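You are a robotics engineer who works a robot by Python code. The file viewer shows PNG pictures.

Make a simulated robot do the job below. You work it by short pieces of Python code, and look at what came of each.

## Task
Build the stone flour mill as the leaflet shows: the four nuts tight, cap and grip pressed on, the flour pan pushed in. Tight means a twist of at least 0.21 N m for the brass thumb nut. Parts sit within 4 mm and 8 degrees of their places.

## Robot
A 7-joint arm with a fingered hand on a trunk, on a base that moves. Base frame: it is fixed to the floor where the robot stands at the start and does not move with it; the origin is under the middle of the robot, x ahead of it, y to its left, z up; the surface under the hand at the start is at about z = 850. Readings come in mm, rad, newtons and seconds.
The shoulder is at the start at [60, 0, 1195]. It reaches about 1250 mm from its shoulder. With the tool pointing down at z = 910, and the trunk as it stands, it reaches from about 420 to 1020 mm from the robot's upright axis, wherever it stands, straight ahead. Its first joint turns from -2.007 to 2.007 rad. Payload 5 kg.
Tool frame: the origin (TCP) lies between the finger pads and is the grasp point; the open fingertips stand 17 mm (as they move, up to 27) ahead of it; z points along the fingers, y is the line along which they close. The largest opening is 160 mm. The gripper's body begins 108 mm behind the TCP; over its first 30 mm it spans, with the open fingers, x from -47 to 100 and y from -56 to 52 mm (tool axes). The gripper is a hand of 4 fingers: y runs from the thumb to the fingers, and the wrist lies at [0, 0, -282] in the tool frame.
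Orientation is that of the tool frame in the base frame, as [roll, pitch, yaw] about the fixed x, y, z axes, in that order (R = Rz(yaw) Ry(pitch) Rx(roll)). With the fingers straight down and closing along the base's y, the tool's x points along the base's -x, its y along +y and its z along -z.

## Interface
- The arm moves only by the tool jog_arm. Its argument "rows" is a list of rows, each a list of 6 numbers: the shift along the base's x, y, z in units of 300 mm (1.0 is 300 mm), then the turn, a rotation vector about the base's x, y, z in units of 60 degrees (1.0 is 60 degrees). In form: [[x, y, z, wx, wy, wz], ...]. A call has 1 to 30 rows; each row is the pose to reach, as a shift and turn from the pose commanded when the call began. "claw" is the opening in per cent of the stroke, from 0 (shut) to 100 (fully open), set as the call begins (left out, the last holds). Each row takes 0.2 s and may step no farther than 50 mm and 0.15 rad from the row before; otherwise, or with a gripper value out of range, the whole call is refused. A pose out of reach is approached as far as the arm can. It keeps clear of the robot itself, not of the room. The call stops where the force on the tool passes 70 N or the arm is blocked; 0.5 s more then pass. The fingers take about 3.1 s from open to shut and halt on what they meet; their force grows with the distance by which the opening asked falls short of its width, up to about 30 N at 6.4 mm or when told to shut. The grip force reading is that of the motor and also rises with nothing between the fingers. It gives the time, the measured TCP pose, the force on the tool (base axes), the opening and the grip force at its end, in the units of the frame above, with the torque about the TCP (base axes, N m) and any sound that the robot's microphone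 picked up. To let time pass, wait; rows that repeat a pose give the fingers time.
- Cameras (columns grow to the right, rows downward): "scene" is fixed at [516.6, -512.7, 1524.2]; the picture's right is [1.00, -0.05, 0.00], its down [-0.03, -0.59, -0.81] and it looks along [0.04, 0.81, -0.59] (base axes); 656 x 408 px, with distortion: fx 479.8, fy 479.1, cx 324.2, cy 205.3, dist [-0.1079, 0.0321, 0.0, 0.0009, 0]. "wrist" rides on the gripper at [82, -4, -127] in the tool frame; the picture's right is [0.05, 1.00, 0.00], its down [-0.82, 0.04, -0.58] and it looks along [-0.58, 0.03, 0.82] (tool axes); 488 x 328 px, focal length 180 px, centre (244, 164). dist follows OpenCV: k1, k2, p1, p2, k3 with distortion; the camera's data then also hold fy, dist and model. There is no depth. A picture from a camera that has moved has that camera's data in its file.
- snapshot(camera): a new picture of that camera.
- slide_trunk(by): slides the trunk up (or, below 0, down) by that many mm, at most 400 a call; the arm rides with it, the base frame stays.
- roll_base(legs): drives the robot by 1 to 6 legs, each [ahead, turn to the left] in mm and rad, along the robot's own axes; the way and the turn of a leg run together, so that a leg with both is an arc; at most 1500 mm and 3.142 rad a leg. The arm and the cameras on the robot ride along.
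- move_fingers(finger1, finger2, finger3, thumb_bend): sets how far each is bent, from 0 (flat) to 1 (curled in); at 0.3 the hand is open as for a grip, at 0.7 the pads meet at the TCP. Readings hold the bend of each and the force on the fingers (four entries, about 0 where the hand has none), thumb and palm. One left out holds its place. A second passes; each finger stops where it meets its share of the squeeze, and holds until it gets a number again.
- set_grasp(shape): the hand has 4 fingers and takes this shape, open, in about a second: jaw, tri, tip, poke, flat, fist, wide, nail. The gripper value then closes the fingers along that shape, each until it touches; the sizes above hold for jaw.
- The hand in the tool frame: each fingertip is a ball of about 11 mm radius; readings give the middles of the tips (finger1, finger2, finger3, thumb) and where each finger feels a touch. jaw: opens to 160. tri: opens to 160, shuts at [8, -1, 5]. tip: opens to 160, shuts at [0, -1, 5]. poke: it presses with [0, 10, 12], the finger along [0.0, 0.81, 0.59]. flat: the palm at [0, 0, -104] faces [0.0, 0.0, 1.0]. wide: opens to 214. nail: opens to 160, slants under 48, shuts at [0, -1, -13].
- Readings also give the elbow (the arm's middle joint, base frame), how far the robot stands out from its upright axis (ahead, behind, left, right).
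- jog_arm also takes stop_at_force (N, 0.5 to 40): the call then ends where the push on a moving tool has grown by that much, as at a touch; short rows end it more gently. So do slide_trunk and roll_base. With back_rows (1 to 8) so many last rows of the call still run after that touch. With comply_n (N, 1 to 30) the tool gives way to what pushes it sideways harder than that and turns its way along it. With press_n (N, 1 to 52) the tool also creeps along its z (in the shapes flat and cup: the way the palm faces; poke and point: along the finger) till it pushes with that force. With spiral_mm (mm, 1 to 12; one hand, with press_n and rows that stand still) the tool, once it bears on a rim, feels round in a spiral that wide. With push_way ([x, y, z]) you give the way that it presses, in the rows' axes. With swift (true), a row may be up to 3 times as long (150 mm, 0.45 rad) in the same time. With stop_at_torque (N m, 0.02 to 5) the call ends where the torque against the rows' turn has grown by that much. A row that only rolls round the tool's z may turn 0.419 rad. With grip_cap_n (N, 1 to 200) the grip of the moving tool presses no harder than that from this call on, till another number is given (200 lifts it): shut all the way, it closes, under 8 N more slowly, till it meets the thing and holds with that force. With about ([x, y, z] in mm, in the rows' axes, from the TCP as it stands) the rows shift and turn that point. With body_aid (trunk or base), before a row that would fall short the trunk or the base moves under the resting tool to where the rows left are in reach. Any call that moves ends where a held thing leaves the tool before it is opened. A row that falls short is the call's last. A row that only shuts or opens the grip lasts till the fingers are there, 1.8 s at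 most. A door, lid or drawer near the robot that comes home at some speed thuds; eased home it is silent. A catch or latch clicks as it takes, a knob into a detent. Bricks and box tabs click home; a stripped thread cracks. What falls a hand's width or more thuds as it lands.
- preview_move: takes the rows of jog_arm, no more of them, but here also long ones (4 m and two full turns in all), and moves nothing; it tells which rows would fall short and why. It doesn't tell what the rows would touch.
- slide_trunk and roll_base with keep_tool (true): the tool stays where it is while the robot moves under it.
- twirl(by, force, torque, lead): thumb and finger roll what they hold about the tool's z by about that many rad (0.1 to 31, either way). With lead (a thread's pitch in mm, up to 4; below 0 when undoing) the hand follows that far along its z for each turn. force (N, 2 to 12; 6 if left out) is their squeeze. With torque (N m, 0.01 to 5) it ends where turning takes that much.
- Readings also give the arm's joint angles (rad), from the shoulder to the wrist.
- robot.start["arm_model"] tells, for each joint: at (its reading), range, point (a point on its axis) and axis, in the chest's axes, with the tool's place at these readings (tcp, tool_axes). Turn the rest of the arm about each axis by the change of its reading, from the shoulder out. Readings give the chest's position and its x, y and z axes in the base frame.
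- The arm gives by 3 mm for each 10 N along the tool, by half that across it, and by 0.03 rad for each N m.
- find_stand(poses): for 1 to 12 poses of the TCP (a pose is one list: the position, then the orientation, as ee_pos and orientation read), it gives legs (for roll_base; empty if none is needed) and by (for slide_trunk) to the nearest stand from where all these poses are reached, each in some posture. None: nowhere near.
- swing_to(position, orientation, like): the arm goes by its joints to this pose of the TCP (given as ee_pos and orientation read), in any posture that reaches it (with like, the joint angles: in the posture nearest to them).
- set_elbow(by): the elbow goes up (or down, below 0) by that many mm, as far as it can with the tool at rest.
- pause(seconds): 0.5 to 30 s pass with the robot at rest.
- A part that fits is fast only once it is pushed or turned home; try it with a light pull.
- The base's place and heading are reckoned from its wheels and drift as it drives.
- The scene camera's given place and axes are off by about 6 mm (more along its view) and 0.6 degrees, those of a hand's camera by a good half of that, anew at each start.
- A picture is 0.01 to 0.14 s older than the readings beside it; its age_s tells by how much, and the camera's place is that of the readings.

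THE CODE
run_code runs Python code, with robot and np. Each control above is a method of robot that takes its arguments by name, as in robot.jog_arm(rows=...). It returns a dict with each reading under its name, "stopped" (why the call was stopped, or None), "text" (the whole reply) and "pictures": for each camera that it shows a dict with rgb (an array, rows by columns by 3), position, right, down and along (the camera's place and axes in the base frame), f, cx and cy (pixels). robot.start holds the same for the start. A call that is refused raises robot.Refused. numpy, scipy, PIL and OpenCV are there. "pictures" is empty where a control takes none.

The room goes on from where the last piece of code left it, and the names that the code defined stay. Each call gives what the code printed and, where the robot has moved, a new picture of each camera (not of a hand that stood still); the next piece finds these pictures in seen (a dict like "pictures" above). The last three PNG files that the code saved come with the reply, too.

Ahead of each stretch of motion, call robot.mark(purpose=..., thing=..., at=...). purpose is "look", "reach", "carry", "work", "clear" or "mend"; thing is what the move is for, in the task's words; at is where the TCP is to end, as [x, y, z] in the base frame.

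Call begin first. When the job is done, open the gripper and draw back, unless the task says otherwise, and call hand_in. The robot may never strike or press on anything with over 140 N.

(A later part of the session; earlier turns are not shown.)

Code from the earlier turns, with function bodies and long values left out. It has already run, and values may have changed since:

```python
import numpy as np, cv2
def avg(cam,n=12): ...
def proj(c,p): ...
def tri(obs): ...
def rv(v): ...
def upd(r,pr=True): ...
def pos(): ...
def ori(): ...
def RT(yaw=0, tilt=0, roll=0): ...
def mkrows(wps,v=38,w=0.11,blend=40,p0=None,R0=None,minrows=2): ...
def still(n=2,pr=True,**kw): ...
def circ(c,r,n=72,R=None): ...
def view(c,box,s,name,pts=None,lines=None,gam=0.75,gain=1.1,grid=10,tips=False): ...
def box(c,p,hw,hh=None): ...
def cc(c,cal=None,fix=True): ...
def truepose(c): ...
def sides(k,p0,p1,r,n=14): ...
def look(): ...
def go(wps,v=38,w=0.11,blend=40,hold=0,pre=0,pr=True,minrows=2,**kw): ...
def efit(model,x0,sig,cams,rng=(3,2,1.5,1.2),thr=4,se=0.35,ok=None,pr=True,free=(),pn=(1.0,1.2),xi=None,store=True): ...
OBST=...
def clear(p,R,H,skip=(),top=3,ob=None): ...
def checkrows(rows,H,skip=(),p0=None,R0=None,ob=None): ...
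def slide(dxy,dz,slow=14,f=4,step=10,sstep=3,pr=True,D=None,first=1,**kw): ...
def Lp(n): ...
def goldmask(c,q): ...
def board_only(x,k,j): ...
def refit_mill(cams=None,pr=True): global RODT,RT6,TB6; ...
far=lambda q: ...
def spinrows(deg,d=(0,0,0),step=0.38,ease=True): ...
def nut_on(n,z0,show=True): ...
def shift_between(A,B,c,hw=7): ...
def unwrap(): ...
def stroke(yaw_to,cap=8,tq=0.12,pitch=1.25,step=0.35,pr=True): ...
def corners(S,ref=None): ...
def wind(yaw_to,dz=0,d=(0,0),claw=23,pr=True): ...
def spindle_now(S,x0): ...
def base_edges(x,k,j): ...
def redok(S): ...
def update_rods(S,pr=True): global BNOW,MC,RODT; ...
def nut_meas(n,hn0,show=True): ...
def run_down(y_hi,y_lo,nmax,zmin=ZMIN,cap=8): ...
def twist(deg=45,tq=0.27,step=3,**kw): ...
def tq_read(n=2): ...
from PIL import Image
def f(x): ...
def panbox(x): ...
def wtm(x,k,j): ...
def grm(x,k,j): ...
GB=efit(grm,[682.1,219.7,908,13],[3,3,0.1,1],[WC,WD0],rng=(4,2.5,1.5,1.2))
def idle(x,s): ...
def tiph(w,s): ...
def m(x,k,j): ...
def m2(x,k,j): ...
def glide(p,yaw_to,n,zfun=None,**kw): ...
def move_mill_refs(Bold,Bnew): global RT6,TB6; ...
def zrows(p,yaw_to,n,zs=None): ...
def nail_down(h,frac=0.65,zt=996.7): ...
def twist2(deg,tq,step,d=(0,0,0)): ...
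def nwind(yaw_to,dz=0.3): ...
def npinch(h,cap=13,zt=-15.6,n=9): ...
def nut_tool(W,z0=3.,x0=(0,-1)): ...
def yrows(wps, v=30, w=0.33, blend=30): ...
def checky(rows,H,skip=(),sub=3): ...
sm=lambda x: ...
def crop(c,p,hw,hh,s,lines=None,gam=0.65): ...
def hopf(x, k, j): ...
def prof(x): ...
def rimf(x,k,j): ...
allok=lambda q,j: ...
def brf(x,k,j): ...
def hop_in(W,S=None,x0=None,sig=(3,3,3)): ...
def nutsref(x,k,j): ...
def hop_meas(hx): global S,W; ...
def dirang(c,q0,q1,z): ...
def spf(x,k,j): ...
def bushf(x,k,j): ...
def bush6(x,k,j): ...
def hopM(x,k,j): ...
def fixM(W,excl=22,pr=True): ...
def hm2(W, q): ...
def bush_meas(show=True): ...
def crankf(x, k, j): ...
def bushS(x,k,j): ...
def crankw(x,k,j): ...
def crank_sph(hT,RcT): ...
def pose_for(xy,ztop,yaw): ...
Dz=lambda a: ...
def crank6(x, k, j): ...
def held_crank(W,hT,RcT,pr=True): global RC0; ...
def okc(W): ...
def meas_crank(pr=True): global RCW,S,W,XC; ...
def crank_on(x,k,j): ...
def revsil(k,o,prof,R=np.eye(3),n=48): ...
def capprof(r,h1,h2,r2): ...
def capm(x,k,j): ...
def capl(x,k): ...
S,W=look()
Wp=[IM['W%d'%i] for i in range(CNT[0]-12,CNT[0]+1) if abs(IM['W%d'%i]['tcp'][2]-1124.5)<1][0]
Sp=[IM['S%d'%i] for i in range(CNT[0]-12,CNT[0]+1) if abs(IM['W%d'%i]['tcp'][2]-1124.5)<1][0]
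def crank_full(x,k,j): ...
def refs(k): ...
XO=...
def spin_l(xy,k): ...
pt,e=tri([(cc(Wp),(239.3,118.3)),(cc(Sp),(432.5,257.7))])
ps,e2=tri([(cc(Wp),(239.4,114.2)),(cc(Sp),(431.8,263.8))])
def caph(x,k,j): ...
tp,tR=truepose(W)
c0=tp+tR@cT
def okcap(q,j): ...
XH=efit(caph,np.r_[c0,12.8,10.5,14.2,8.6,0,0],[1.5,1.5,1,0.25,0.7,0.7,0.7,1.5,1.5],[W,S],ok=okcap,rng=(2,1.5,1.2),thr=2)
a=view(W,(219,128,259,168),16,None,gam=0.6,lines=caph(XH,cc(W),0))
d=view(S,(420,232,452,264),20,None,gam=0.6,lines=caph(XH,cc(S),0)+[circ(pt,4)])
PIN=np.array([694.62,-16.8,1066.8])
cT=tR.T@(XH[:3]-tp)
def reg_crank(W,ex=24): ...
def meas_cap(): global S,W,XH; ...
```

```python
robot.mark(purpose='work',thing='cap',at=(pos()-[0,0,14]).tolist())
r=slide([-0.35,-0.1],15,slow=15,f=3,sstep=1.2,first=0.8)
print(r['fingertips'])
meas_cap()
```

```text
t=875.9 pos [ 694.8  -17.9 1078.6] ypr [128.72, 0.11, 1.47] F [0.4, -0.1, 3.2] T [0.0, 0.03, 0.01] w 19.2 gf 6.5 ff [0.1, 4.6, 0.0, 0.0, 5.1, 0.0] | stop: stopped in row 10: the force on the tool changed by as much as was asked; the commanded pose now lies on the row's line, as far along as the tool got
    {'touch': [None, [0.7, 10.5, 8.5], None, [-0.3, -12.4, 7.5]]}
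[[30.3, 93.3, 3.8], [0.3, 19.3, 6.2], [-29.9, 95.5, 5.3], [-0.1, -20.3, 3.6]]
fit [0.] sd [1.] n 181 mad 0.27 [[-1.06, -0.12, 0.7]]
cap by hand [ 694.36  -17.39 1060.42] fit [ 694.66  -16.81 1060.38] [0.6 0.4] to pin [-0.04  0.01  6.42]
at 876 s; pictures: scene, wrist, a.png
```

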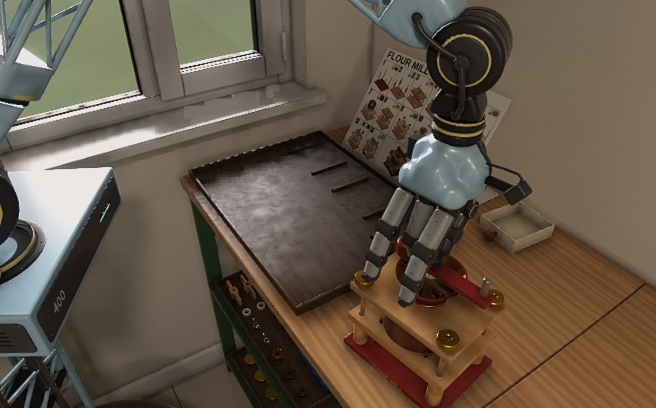

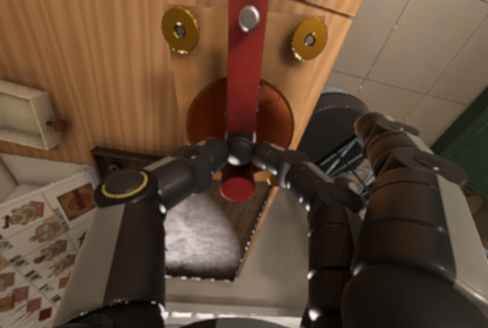

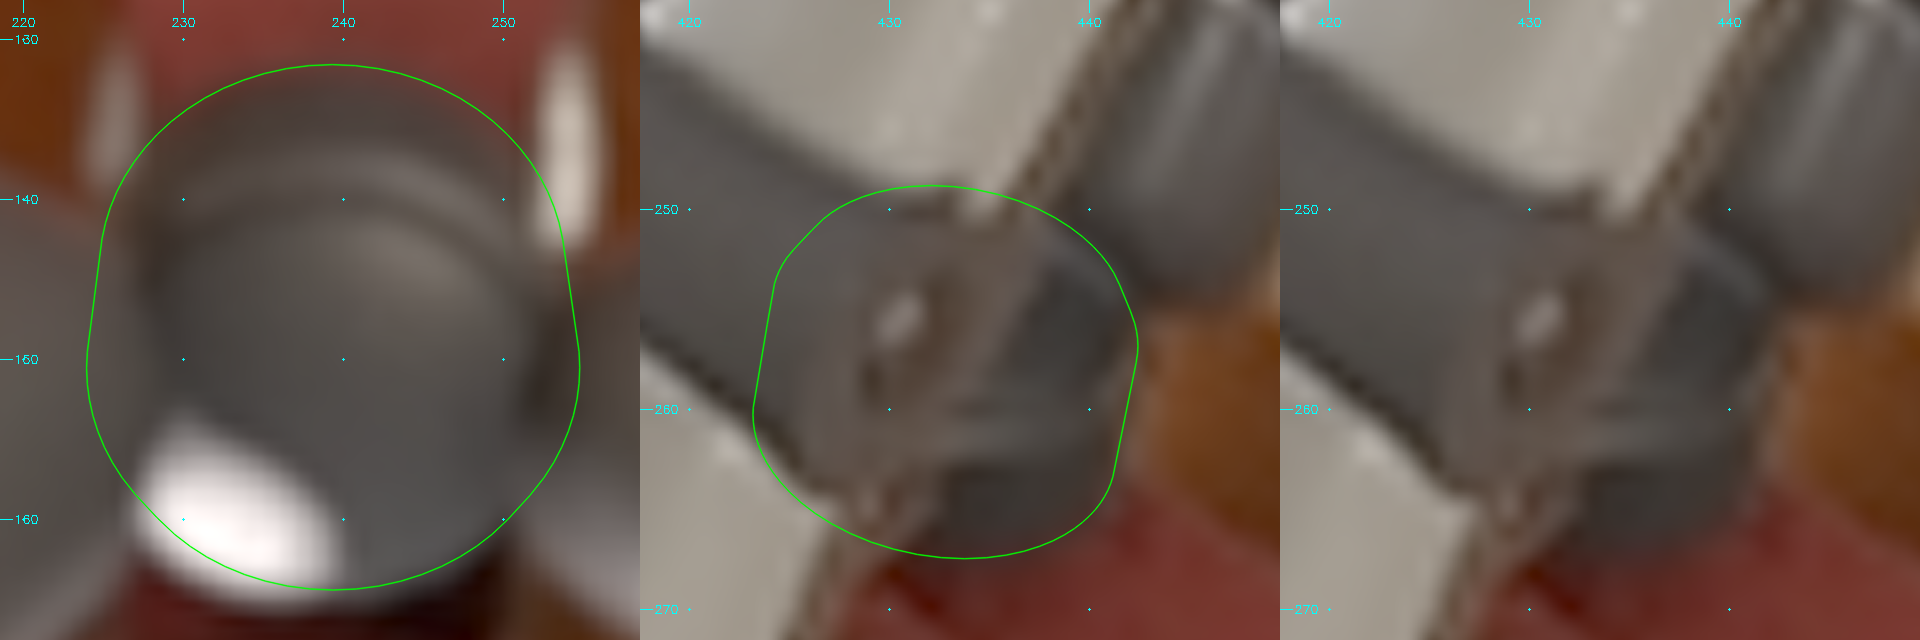

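```python
r=upd(robot.jog_arm(rows=[[0]*6]*7,grip_cap_n=16,press_n=14))
print(r['fingertips'],r['text'][-300:])
meas_cap()
```

```text
t=877.5 pos [ 696.4  -18.4 1077.8] ypr [128.66, 0.17, 1.41] F [0.03, -0.67, 10.26] T [-0.04, 0.04, -0.01] w 19.4 gf 16.0 ff [0.0, 18.0, 0.1, 0.0, 17.8, 0.0] | stop: None
    {'touch': [None, [0.2, 11.9, 7.9], None, [-0.4, -11.9, 6.4]], 'heard': 'snap'}
[[30.2, 96.7, 3.4], [-0.4, 18.5, 5.1], [-30.8, 95.0, 4.3], [0.1, -20.4, 2.8]]  a turn about the tool's z of: [1.396, -6.283]
trunk travel left (down, up): [-549.0, 441.0]
robot x, y, heading: [-3.8, -1.0, -0.002]
stands out: [776.0, 310.0, 350.0, 350.0]
chest position: [0.6, 0.2, 1193.3]
chest axes: [[1.0, -0.0001, 0.0004], [0.0001, 1.0, 0.0], [-0.0004, 0.0, 1.0]]
heard: snap
fit [0.] sd [1.] n 182 mad 0.22 [[-2.58, 1.05, -0.55]]
cap by hand [ 694.45  -16.71 1058.37] fit [ 694.45  -16.76 1058.63] [0.4 0.6] to pin [ 0.17 -0.04  8.17]
at 877 s; pictures: scene, wrist, a.png
```

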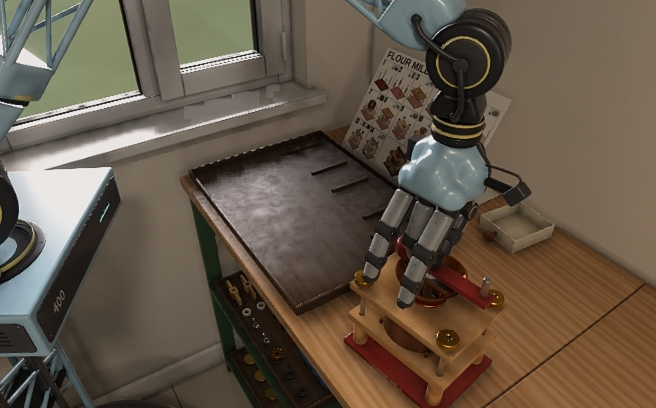

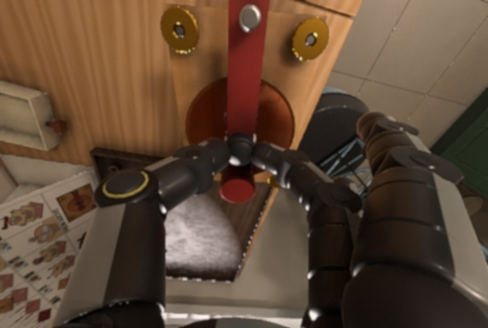

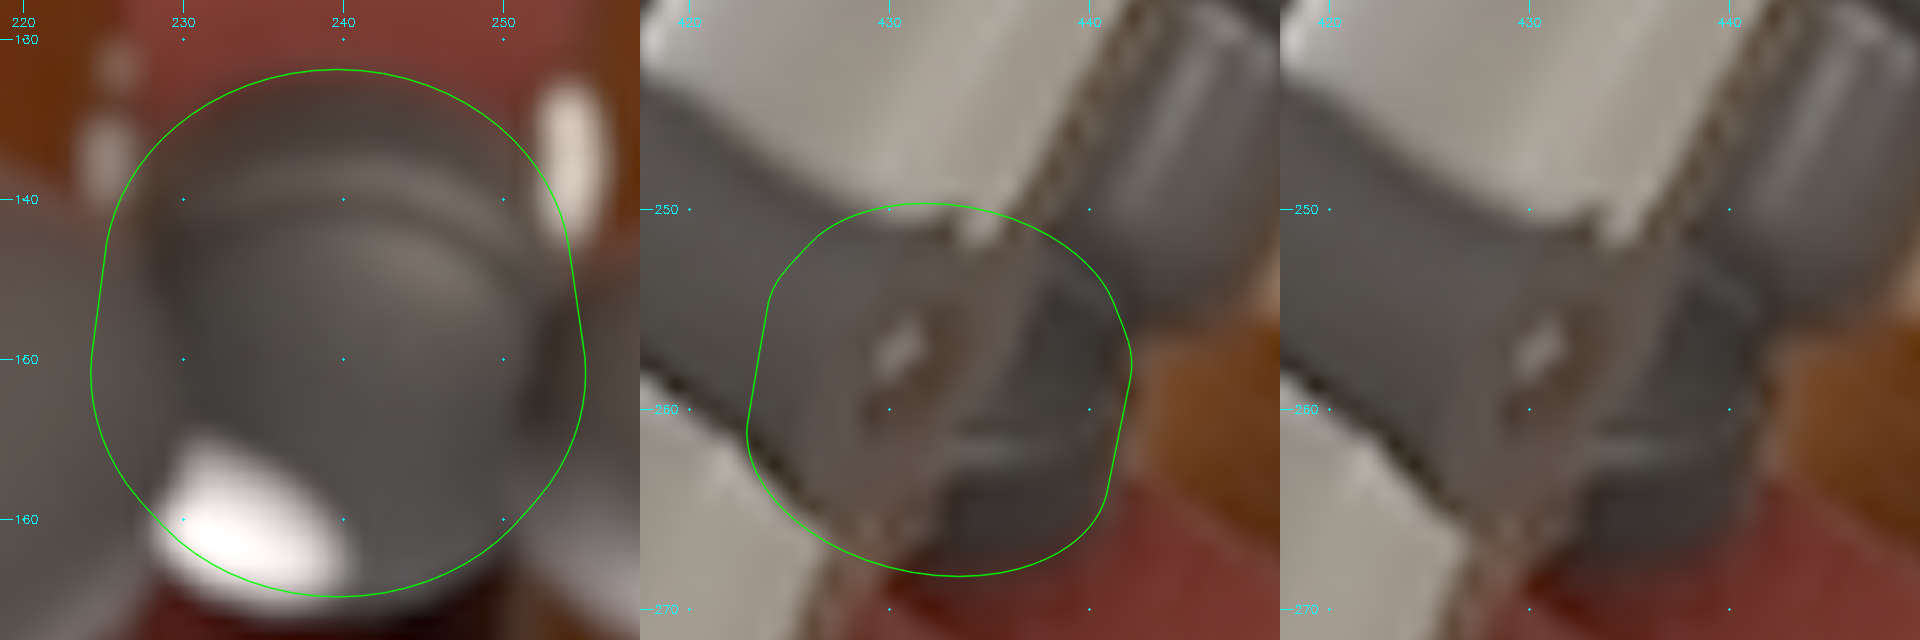

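```python
r=upd(robot.jog_arm(rows=[[0]*6]*5,press_n=18))
meas_cap(); z_pressed=XH[2]
rows=[[0,0,z/300,0,0,0] for z in np.arange(1.5,9.1,0.75)]
f0=r.get('mean force',r['wrist_force'])[2]
r=upd(robot.jog_arm(rows=rows,stop_at_force=float(f0+3.5)))
r=still(2)
meas_cap()
```

```text
t=878.6 pos [ 695.9  -16.2 1076.9] ypr [128.55, 0.29, 1.18] F [-0.21, -0.44, 16.6] T [-0.01, 0.05, -0.04] w 20.2 gf 15.7 ff [0.0, 20.4, 0.1, 0.0, 20.0, 0.0] | stop: None
    {'touch': [None, [-0.4, 12.3, 7.4], None, [0.1, -12.1, 6.2]]}
fit [0.] sd [1.] n 185 mad 0.23 [[-1.26, -1.4, -0.5]]
cap by hand [ 695.36  -16.96 1057.52] fit [ 694.45  -16.88 1057.93] [-0.3 -0.8] to pin [0.17 0.08 8.87]
t=881.1 pos [ 695.1  -18.3 1078.7] ypr [128.66, 0.11, 1.41] F [-0.4, -1.7, 0.8] T [-0.05, 0.07, 0.02] w 20.1 gf 16.0 ff [0.0, 13.6, 0.0, 0.1, 12.1, 0.0] | stop: None
    {'touch': [None, [-0.1, 10.6, 8.9], None, [0.5, -12.3, 6.0]]}
t=881.5 pos [ 695.1  -18.3 1078.7] ypr [128.66, 0.11, 1.41] F [-0.02, -1.13, 1.12] T [-0.05, 0.05, 0.0] w 20.1 gf 16.0 ff [0.0, 13.6, 0.0, 0.0, 12.0, 0.1] | stop: None
    {'touch': [None, [-0.4, 10.2, 8.2], None, [1.1, -13.0, 6.5]]}
fit [0.] sd [1.] n 182 mad 0.26 [[-1.03, 1.01, -0.42]]
cap by hand [ 694.7   -16.64 1059.4 ] fit [ 694.56  -16.77 1058.94] [0.6 0.1] to pin [ 0.06 -0.03  7.86]
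at 882 s; pictures: scene, wrist, a.png
```

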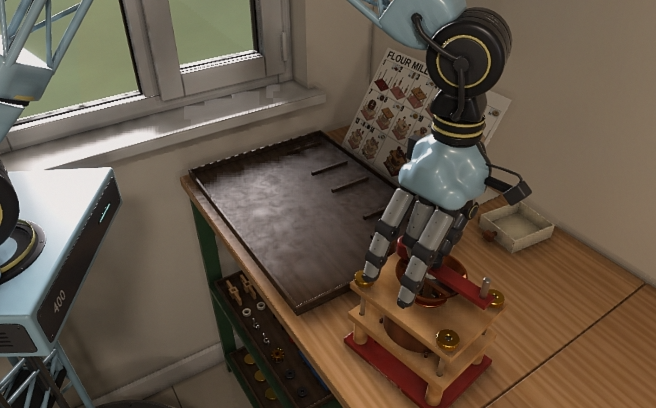

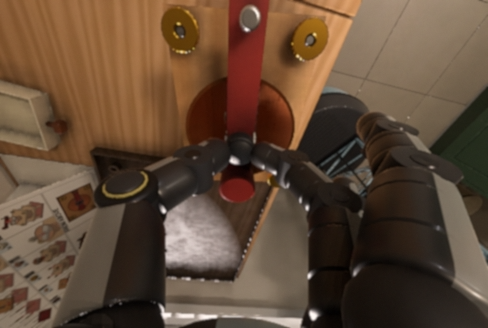

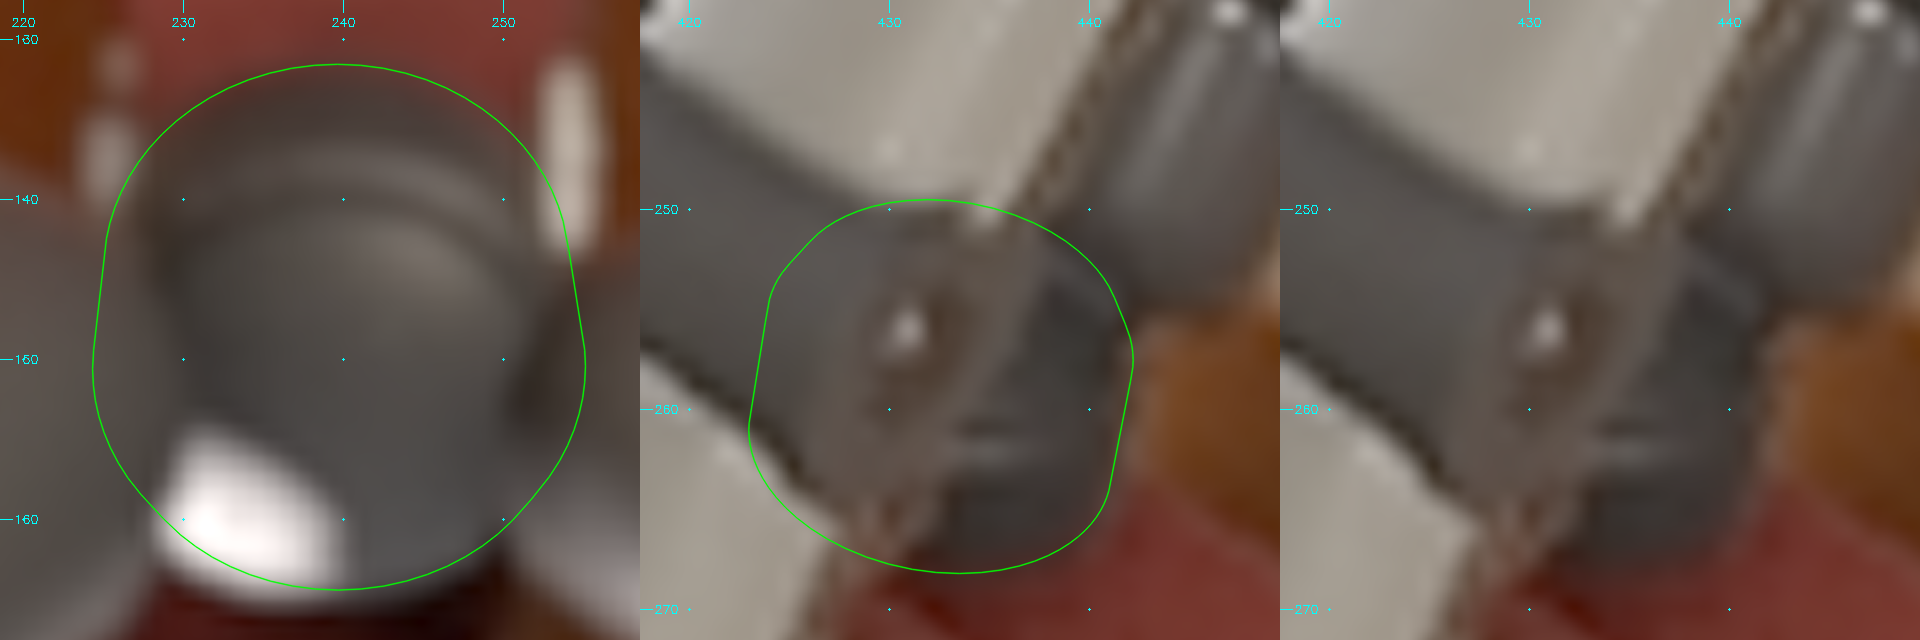

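```python
rows=[[0,0,z/300,0,0,0] for z in (0.7,1.4,2.1,2.8,3.3)]
r=upd(robot.jog_arm(rows=rows+[rows[-1]]*2,stop_at_force=4.5))
print(r['fingertips'])
meas_cap()
```

```text
t=883.1 pos [ 696.7  -17.3 1080.5] ypr [128.66, 0.11, 1.29] F [-0.15, -0.87, -1.82] T [0.02, 0.01, -0.03] w 19.0 gf 15.8 ff [0.0, 11.5, 0.0, 0.1, 10.2, 0.0] | stop: None
    {'touch': [None, [-0.1, 11.1, 8.2], None, [-0.1, -12.0, 7.7]]}
[[30.2, 96.7, 3.4], [0.2, 17.2, 5.9], [-30.8, 95.0, 4.3], [-0.1, -19.7, 3.0]]
fit [0.] sd [1.] n 176 mad 0.24 [[-2.38, 0.21, 0.23]]
cap by hand [ 694.96  -16.42 1061.85] fit [ 694.57  -16.94 1060.71] [0.6 0.7] to pin [0.05 0.14 6.09]
at 883 s; pictures: scene, wrist, a.png
```

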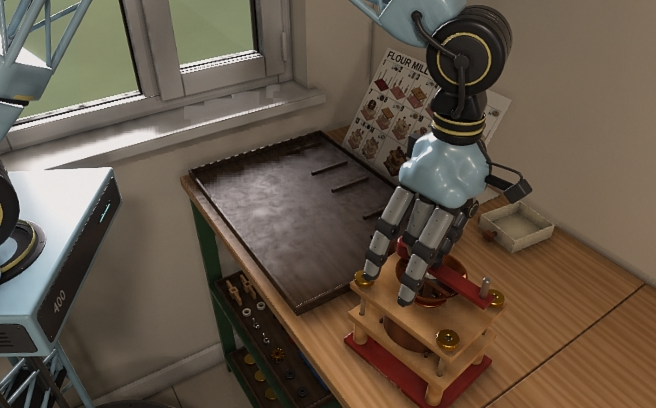

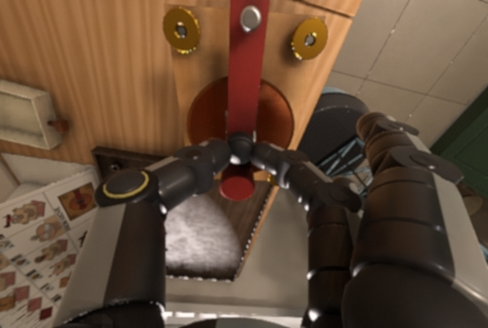

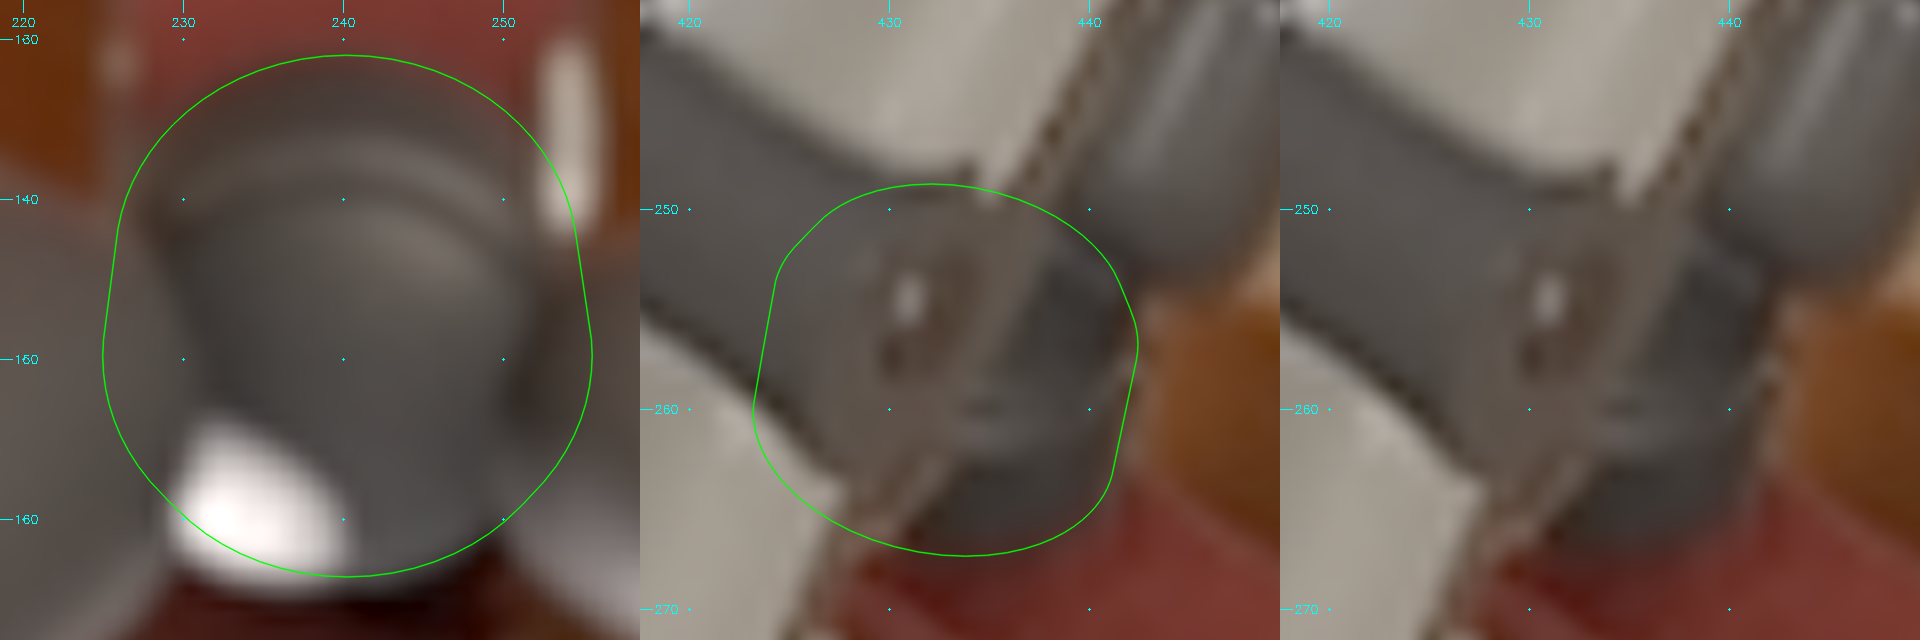

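```python
log=[]
for dz in (1.6,1.6,2.0):
    r=upd(robot.jog_arm(rows=[[0,0,-dz/300,0,0,0]]*2,stop_at_force=12))
    S1=avg('scene',4); log.append(view(S1,(425,250,450,275),14,None,gam=0.6))
r=upd(robot.jog_arm(rows=[[0]*6]*5,press_n=14))
S1=avg('scene',4); log.append(view(S1,(425,250,450,275),14,None,gam=0.6))
meas_cap()
Image.fromarray(np.hstack(log)).save('b.png')
```

```text
t=883.7 pos [ 696.3  -17.4 1080.4] ypr [128.66, 0.11, 1.29] F [1.4, -0.1, -0.9] T [0.01, -0.03, -0.02] w 18.9 gf 15.5 ff [0.0, 11.6, 0.0, 0.0, 12.2, 0.0] | stop: None
    {'touch': [None, [0.3, 10.1, 7.8], None, [-0.7, -11.6, 6.9]]}
t=884.3 pos [ 694.2  -17.5 1078.2] ypr [128.61, 0.23, 1.07] F [2.1, 0.2, 1.3] T [0.05, -0.06, 0.04] w 18.9 gf 15.8 ff [0.1, 12.0, 0.1, 0.0, 14.1, 0.1] | stop: None
    {'touch': [None, [-0.8, 10.8, 7.5], None, [0.3, -12.3, 6.9]]}
t=884.9 pos [ 694.3  -17.5 1077.8] ypr [128.66, 0.17, 1.29] F [-0.2, 0.3, 6.2] T [0.02, -0.05, -0.01] w 18.9 gf 16.2 ff [0.0, 13.8, 0.1, 0.1, 15.0, 0.0] | stop: None
    {'touch': [None, [0.4, 11.2, 8.4], None, [-0.7, -12.1, 6.9]]}
t=886.1 pos [ 693.4  -18.6 1078.5] ypr [128.66, 0.23, 1.29] F [0.68, 0.77, 11.2] T [0.02, -0.02, -0.02] w 19.2 gf 16.1 ff [0.1, 17.4, 0.0, 0.1, 18.7, 0.0] | stop: None
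    {'touch': [None, [0.7, 10.4, 8.2], None, [-1.2, -12.5, 6.2]]}
fit [0.] sd [1.] n 114 mad 0.26 [[-0.42, -0.03, -0.53]]
cap by hand [ 693.67  -17.98 1059.09] fit [ 693.61  -18.21 1059.34] [0.7 1. ] to pin [1.01 1.41 7.46]
at 886 s; pictures: scene, wrist, a.png, b.png
```

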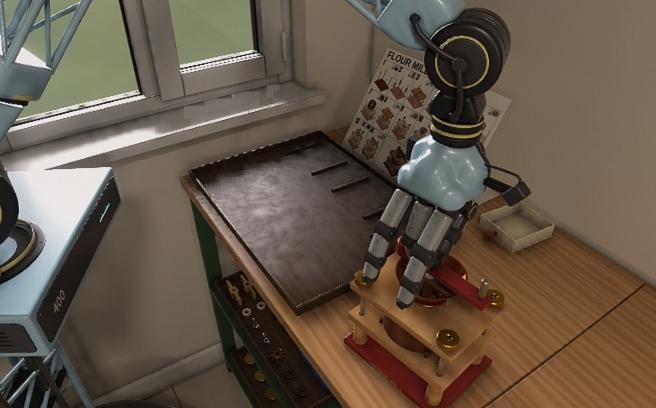

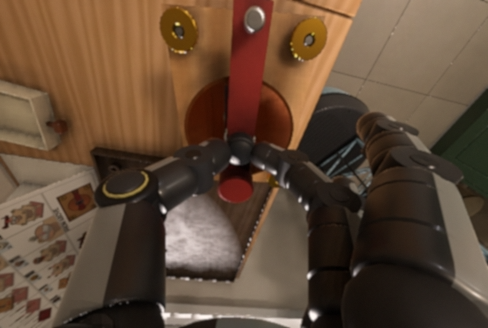

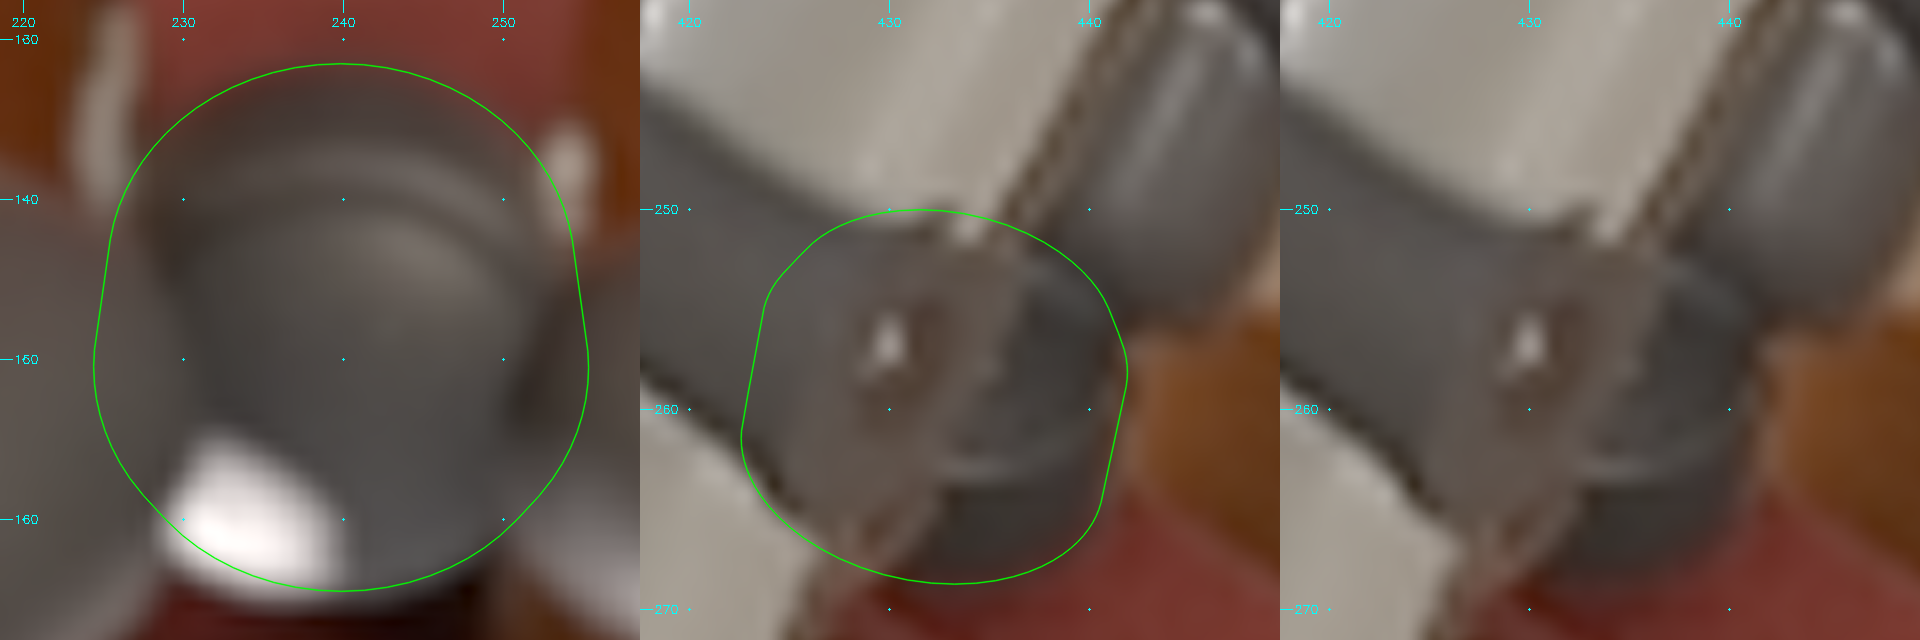

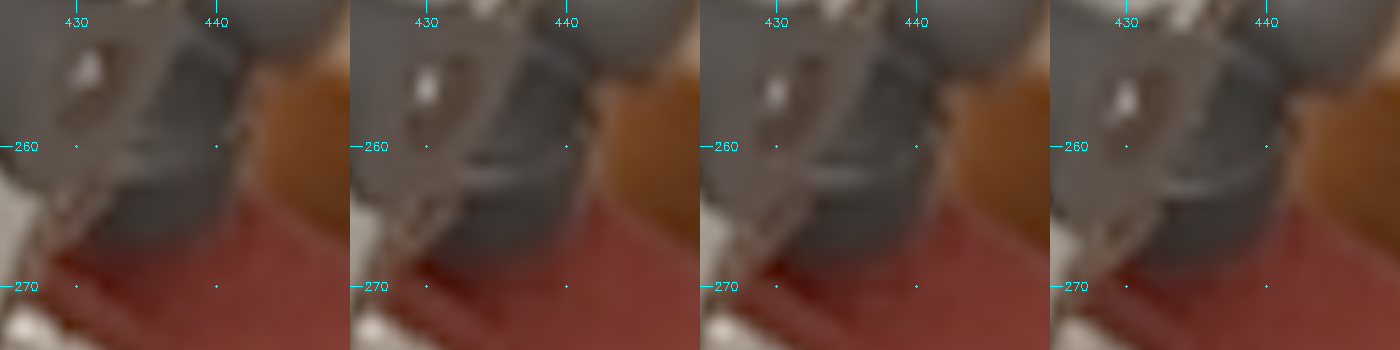

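```python
print(GB,OBST['grip'])
OBST['cap']=('c',np.array([694.5,-17,0]),13,1056,1073)
for y in (-90,-110,-130,-150,-170): print(y,[clear([682,219.8,898],RT(y,0,-1.5),tiph(w,s),skip=('grip',),top=2) for w,s in ((44,0),(27,1))])
```

```text
[682.02 219.76 908.    14.27] ('c', array([682.02, 219.76]), 14.3, 860, 905)
-90 [[(11.2, 'twR', [0, 32, 6]), (19.4, 'tray', [0, -36, 4])], [(13.0, 'twR', [30, 98, 4]), (19.6, 'tray', [0, -27, 4])]]
-110 [[(9.1, 'twR', [0, 32, 6]), (19.4, 'tray', [0, -36, 4])], [(10.1, 'twR', [0, 24, 6]), (19.6, 'tray', [0, -27, 4])]]
-130 [[(9.1, 'twR', [0, 32, 6]), (19.4, 'tray', [0, -36, 4])], [(9.0, 'twR', [0, 24, 6]), (19.6, 'tray', [0, -27, 4])]]
-150 [[(9.1, 'twR', [0, 32, 6]), (9.9, 'deck', [-30, 124, -14])], [(8.9, 'twR', [0, 24, 6]), (17.0, 'deck', [-30, 90, -20])]]
-170 [[(-6.0, 'deck', [-30, 124, -14]), (-0.9, 'sFL', [-30, 124, -14])], [(9.0, 'twR', [0, 24, 6]), (19.6, 'tray', [0, -27, 4])]]
at 886 s; pictures: none, as the robot has not moved
```

```python
Rg=RT(-125,0,-1.5); Pg=np.array([682.0,219.8,897]); Pg[:2]+=1.5*Rg[:2,1]
robot.mark(purpose='clear',thing='cap',at=(pos()+[0,0,40]).tolist())
r=upd(robot.jog_arm(rows=[[0,0,2.5/300,0,0,0],[0,0,5/300,0,0,0]]))
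r=upd(robot.jog_arm(rows=[[0,0,z/300,0,0,0] for z in (0,0.5,6,20,38)],claw=27))
S,W=look()
view(S,box(S,[705,-30,1060],65,50),8,'a.png')
wps=[(np.array([690,110,1125]),RT(-175,0,-1.5)),(Pg+[2,0,140],RT(-130,0,-1.5)),(Pg+[0,0,42],Rg)]
rows=mkrows(wps,v=33,blend=[70,60]); print(len(rows),checkrows(rows,tiph(43,0)))
```

```text
t=886.8 pos [ 693.4  -18.8 1078.6] ypr [128.66, 0.23, 1.29] F [1.5, 1.0, 4.7] T [0.03, -0.04, 0.03] w 19.0 gf 16.6 ff [0.0, 13.0, 0.1, 0.1, 15.0, 0.0] | stop: None
    {'touch': [None, [0.4, 11.2, 7.9], None, [0.0, -12.1, 7.1]]}
t=889.7 pos [ 695.1  -18.4 1116.4] ypr [128.66, 0.23, 1.35] F [-0.4, 0.7, 0.1] T [-0.01, 0.01, -0.02] w 44.9 gf 0.1 ff [0.0, 0.0, 0.1, 0.0, 0.1, 0.0] | stop: None
21 [(22.2, 20, 'grip', [0, -35, 4]), (29.0, 19, 'grip', [0, -35, 4]), (30.5, 2, 'cap', [0, 32, 6])]
at 890 s; pictures: scene, wrist, a.png
```

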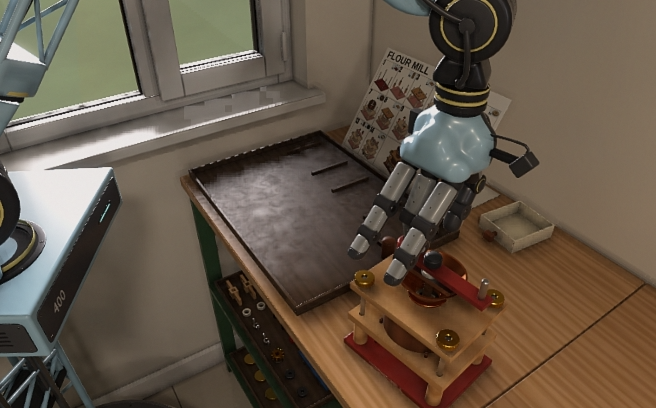

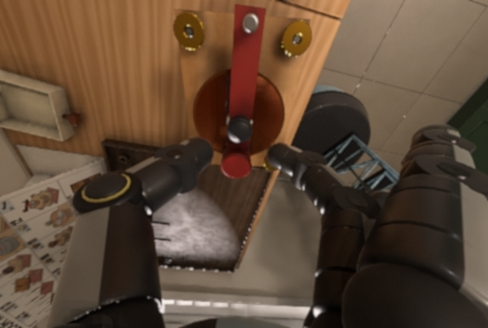

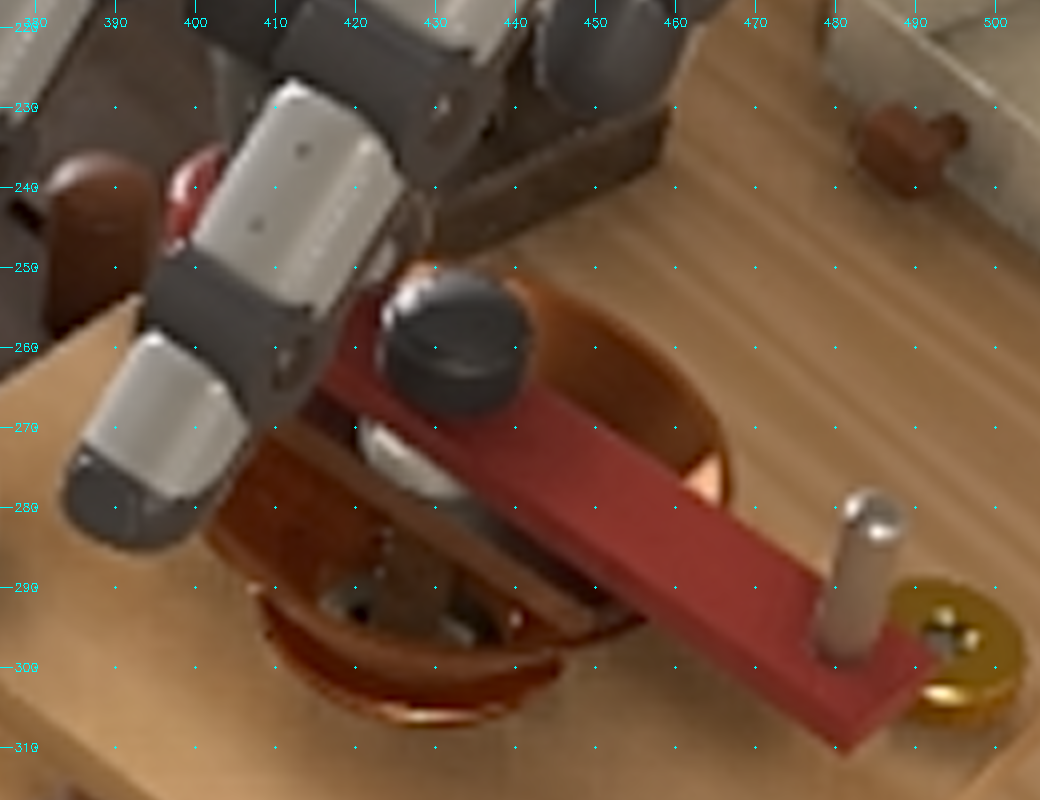

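```python
Wk,Sk=W,S
fixM(Wk,excl=0)
xi=XO.copy(); xi[5]=-2.3
XK=efit(lambda x,k,j:crank_full(x,k,j)+refs(k),xi,[0.7,0.7,0.7,1,1,2],[Wk],ok=lambda q,j:(q[:,1]>2)&(hm2(Wk,q)|(abs(q[:,0]-238)<12)),rng=(3,2,1.5,1.2),thr=3,free=(0,),pn=(1.5,1.2))
XCP=efit(caph,np.r_[694.5,-17,1058,12.8,10.5,14.2,8.6,0,0],[1,1,1.5,0.3,1,1,1,2,2],[Wk,Sk],ok=allok,rng=(2,1.5,1.2),thr=2)
a=view(Wk,(219,108,259,148),16,None,gam=0.6,lines=caph(XCP,cc(Wk),0)); d=view(Sk,(417,244,449,276),20,None,gam=0.6,lines=caph(XCP,cc(Sk),0))
Image.fromarray(np.hstack([a,d])).save('a.png')
robot.mark(purpose='reach',thing='grip',at=Pg.tolist())
r=go(wps,v=33,blend=[70,60]); unwrap()
S,W=look()
view(W,(195,85,285,185),10,'b.png',gam=0.5,lines=[circ([682,219.8,858],14.3),circ([682,219.8,900],14.3)])
```

```text
fit [0.] sd [1.] n 108 mad 0.29 [[-2.13, 0.31, -0.71]]
fit [ 694.14  -17.54 1056.19   -0.34    0.7    -2.41] sd [0.17 0.16 0.42 0.26 0.26 0.14] n 190 mad 0.23 [[-2.17, 0.34, -0.28]]
fit [ 694.15  -17.54 1058.12   12.78   11.67   14.54    8.78    1.1    -1.3 ] sd [0.2  0.22 0.34 0.12 0.59 0.64 0.92 1.43 1.44] n 141 mad 0.15 []
t=894.3 pos [681.6 218.4 940.2] ypr [-125.17, -0.11, 1.41] F [0.6, 0.6, -0.4] T [-0.01, 0.0, -0.02] w 44.9 gf 0.0 ff [0.1, 0.1, 0.0, 0.0, 0.2, 0.1] | stop: None
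at 894 s; pictures: scene, wrist, a.png, b.png
```

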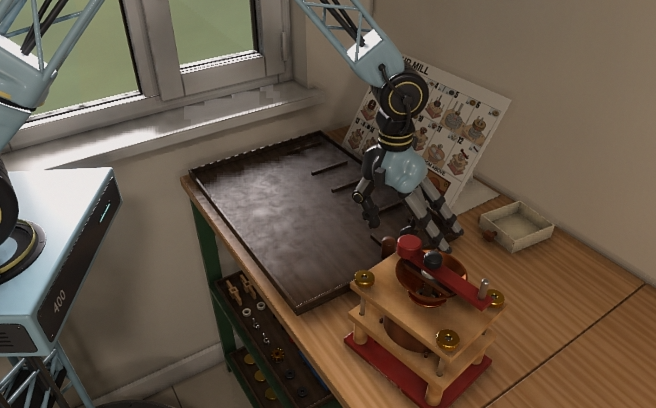

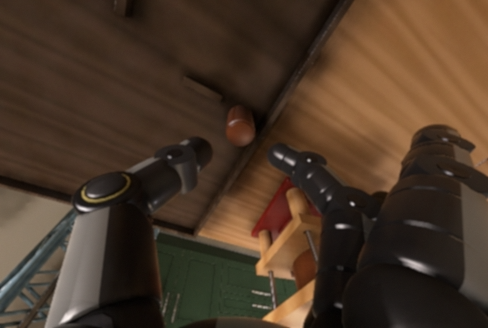

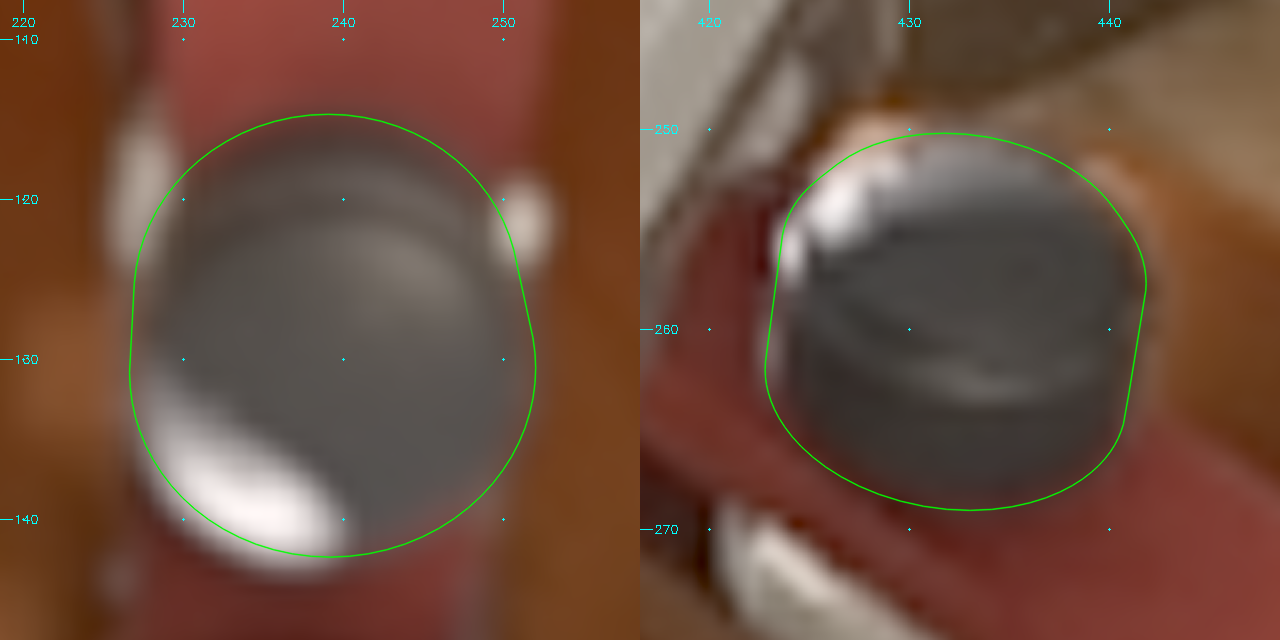

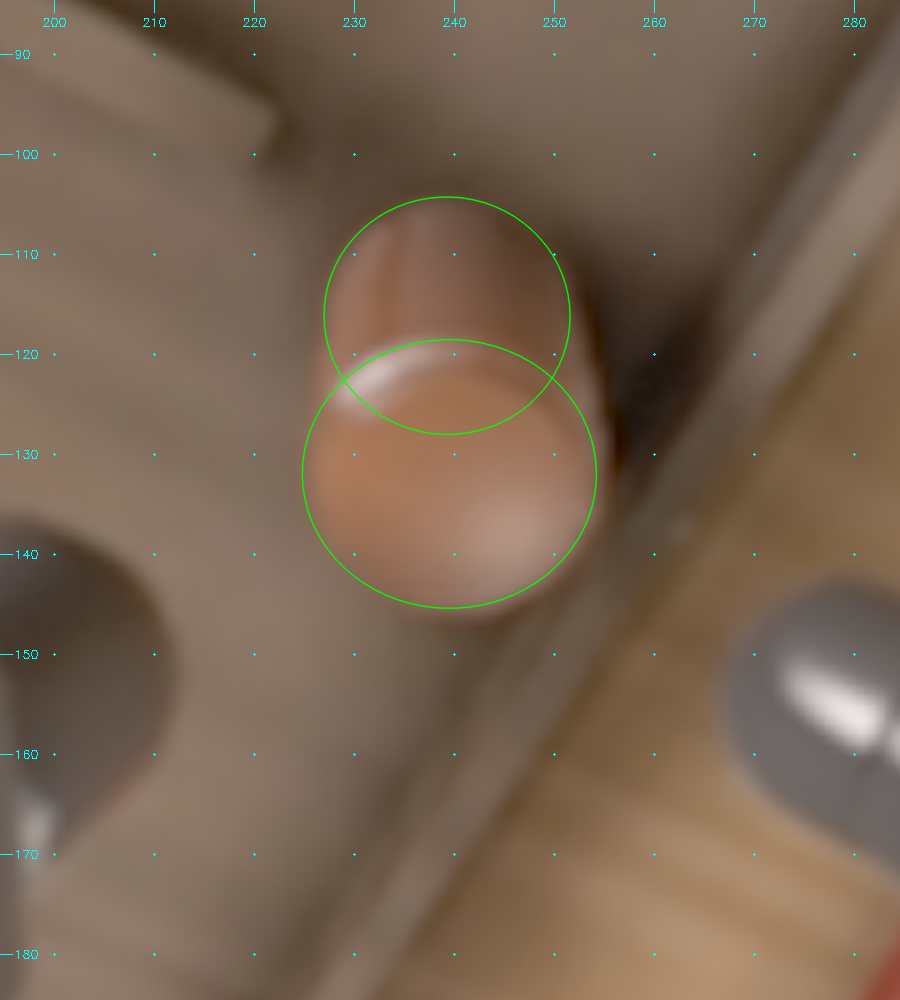

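```python
def gripm(x,k,j): return [revsil(k,np.array([x[0],x[1],x[6]]),capprof(*x[2:6]),n=72)]+sides(k,[x[0],x[1],x[6]+3],[x[0],x[1],x[6]+x[3]-3],x[2],14)
XG=efit(gripm,[682,219.8,14.3,42,48,9,858.5],[2,2,0.5,3,3,2,0.8],[W,Sk],ok=lambda q,j:np.ones(len(q),bool) if j==0 else q[:,1]<252,rng=(2.5,2,1.5,1.2),thr=2)
a=view(W,(215,100,265,150),13,None,gam=0.5,lines=gripm(XG,cc(W),0)); d=view(Sk,(363,222,413,272),13,None,gam=0.6,lines=gripm(XG,cc(Sk),0))
Image.fromarray(np.hstack([a,d])).save('b.png')
sg=[2,2,0.1,0.5,0.5,0.5,0.8]
xg=efit(gripm,XG,sg,[W],ok=allok,rng=(2,1.5,1.2),thr=2)
Pg=np.array([xg[0],xg[1],896.5]); Pg[:2]+=1.5*ori()[:2,1]; d=Pg-pos(); print(d)
r=slide(d[:2]*0.7,-d[2],slow=12,f=2.5,step=9,sstep=5,first=3)
S,W=look()
xg=efit(gripm,xg,sg,[W],ok=allok,rng=(3,2,1.5,1.2),thr=2)
print('in tool',ori().T@(np.r_[xg[:2],pos()[2]-5]-pos()),W['tips'][[1,3]])
view(W,(195,105,285,195),10,'a.png',gam=0.5,lines=gripm(xg,cc(W),0),tips=True)
```

```text
fit [682.63 219.35  14.32  39.8   47.11   8.24 858.72] sd [0.13 0.18 0.1  1.03 1.24 1.41 0.6 ] n 140 mad 0.15 []
fit [682.6  219.29  14.33  39.72  47.07   8.15 858.69] sd [0.18 0.27 0.08 0.44 0.43 0.45 0.67] n 93 mad 0.13 []
[  2.22   0.03 -43.7 ]
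t=896.6 pos [684.2 218.5 893. ] ypr [-125.23, -0.23, 1.41] F [-0.2, 0.4, 0.4] T [-0.02, -0.02, -0.01] w 44.9 gf 0.0 ff [0.1, 0.0, 0.0, 0.0, 0.1, 0.0] | stop: None
fit [682.26 219.46  14.32  39.74  46.73   7.87 858.36] sd [0.2  0.3  0.08 0.43 0.39 0.45 0.6 ] n 95 mad 0.12 []
in tool [-0.31 -2.26  4.95] [[  0.1  32.2   6. ]
 [ -0.2 -34.1   4.4]]
at 897 s; pictures: scene, wrist, b.png, a.png
```

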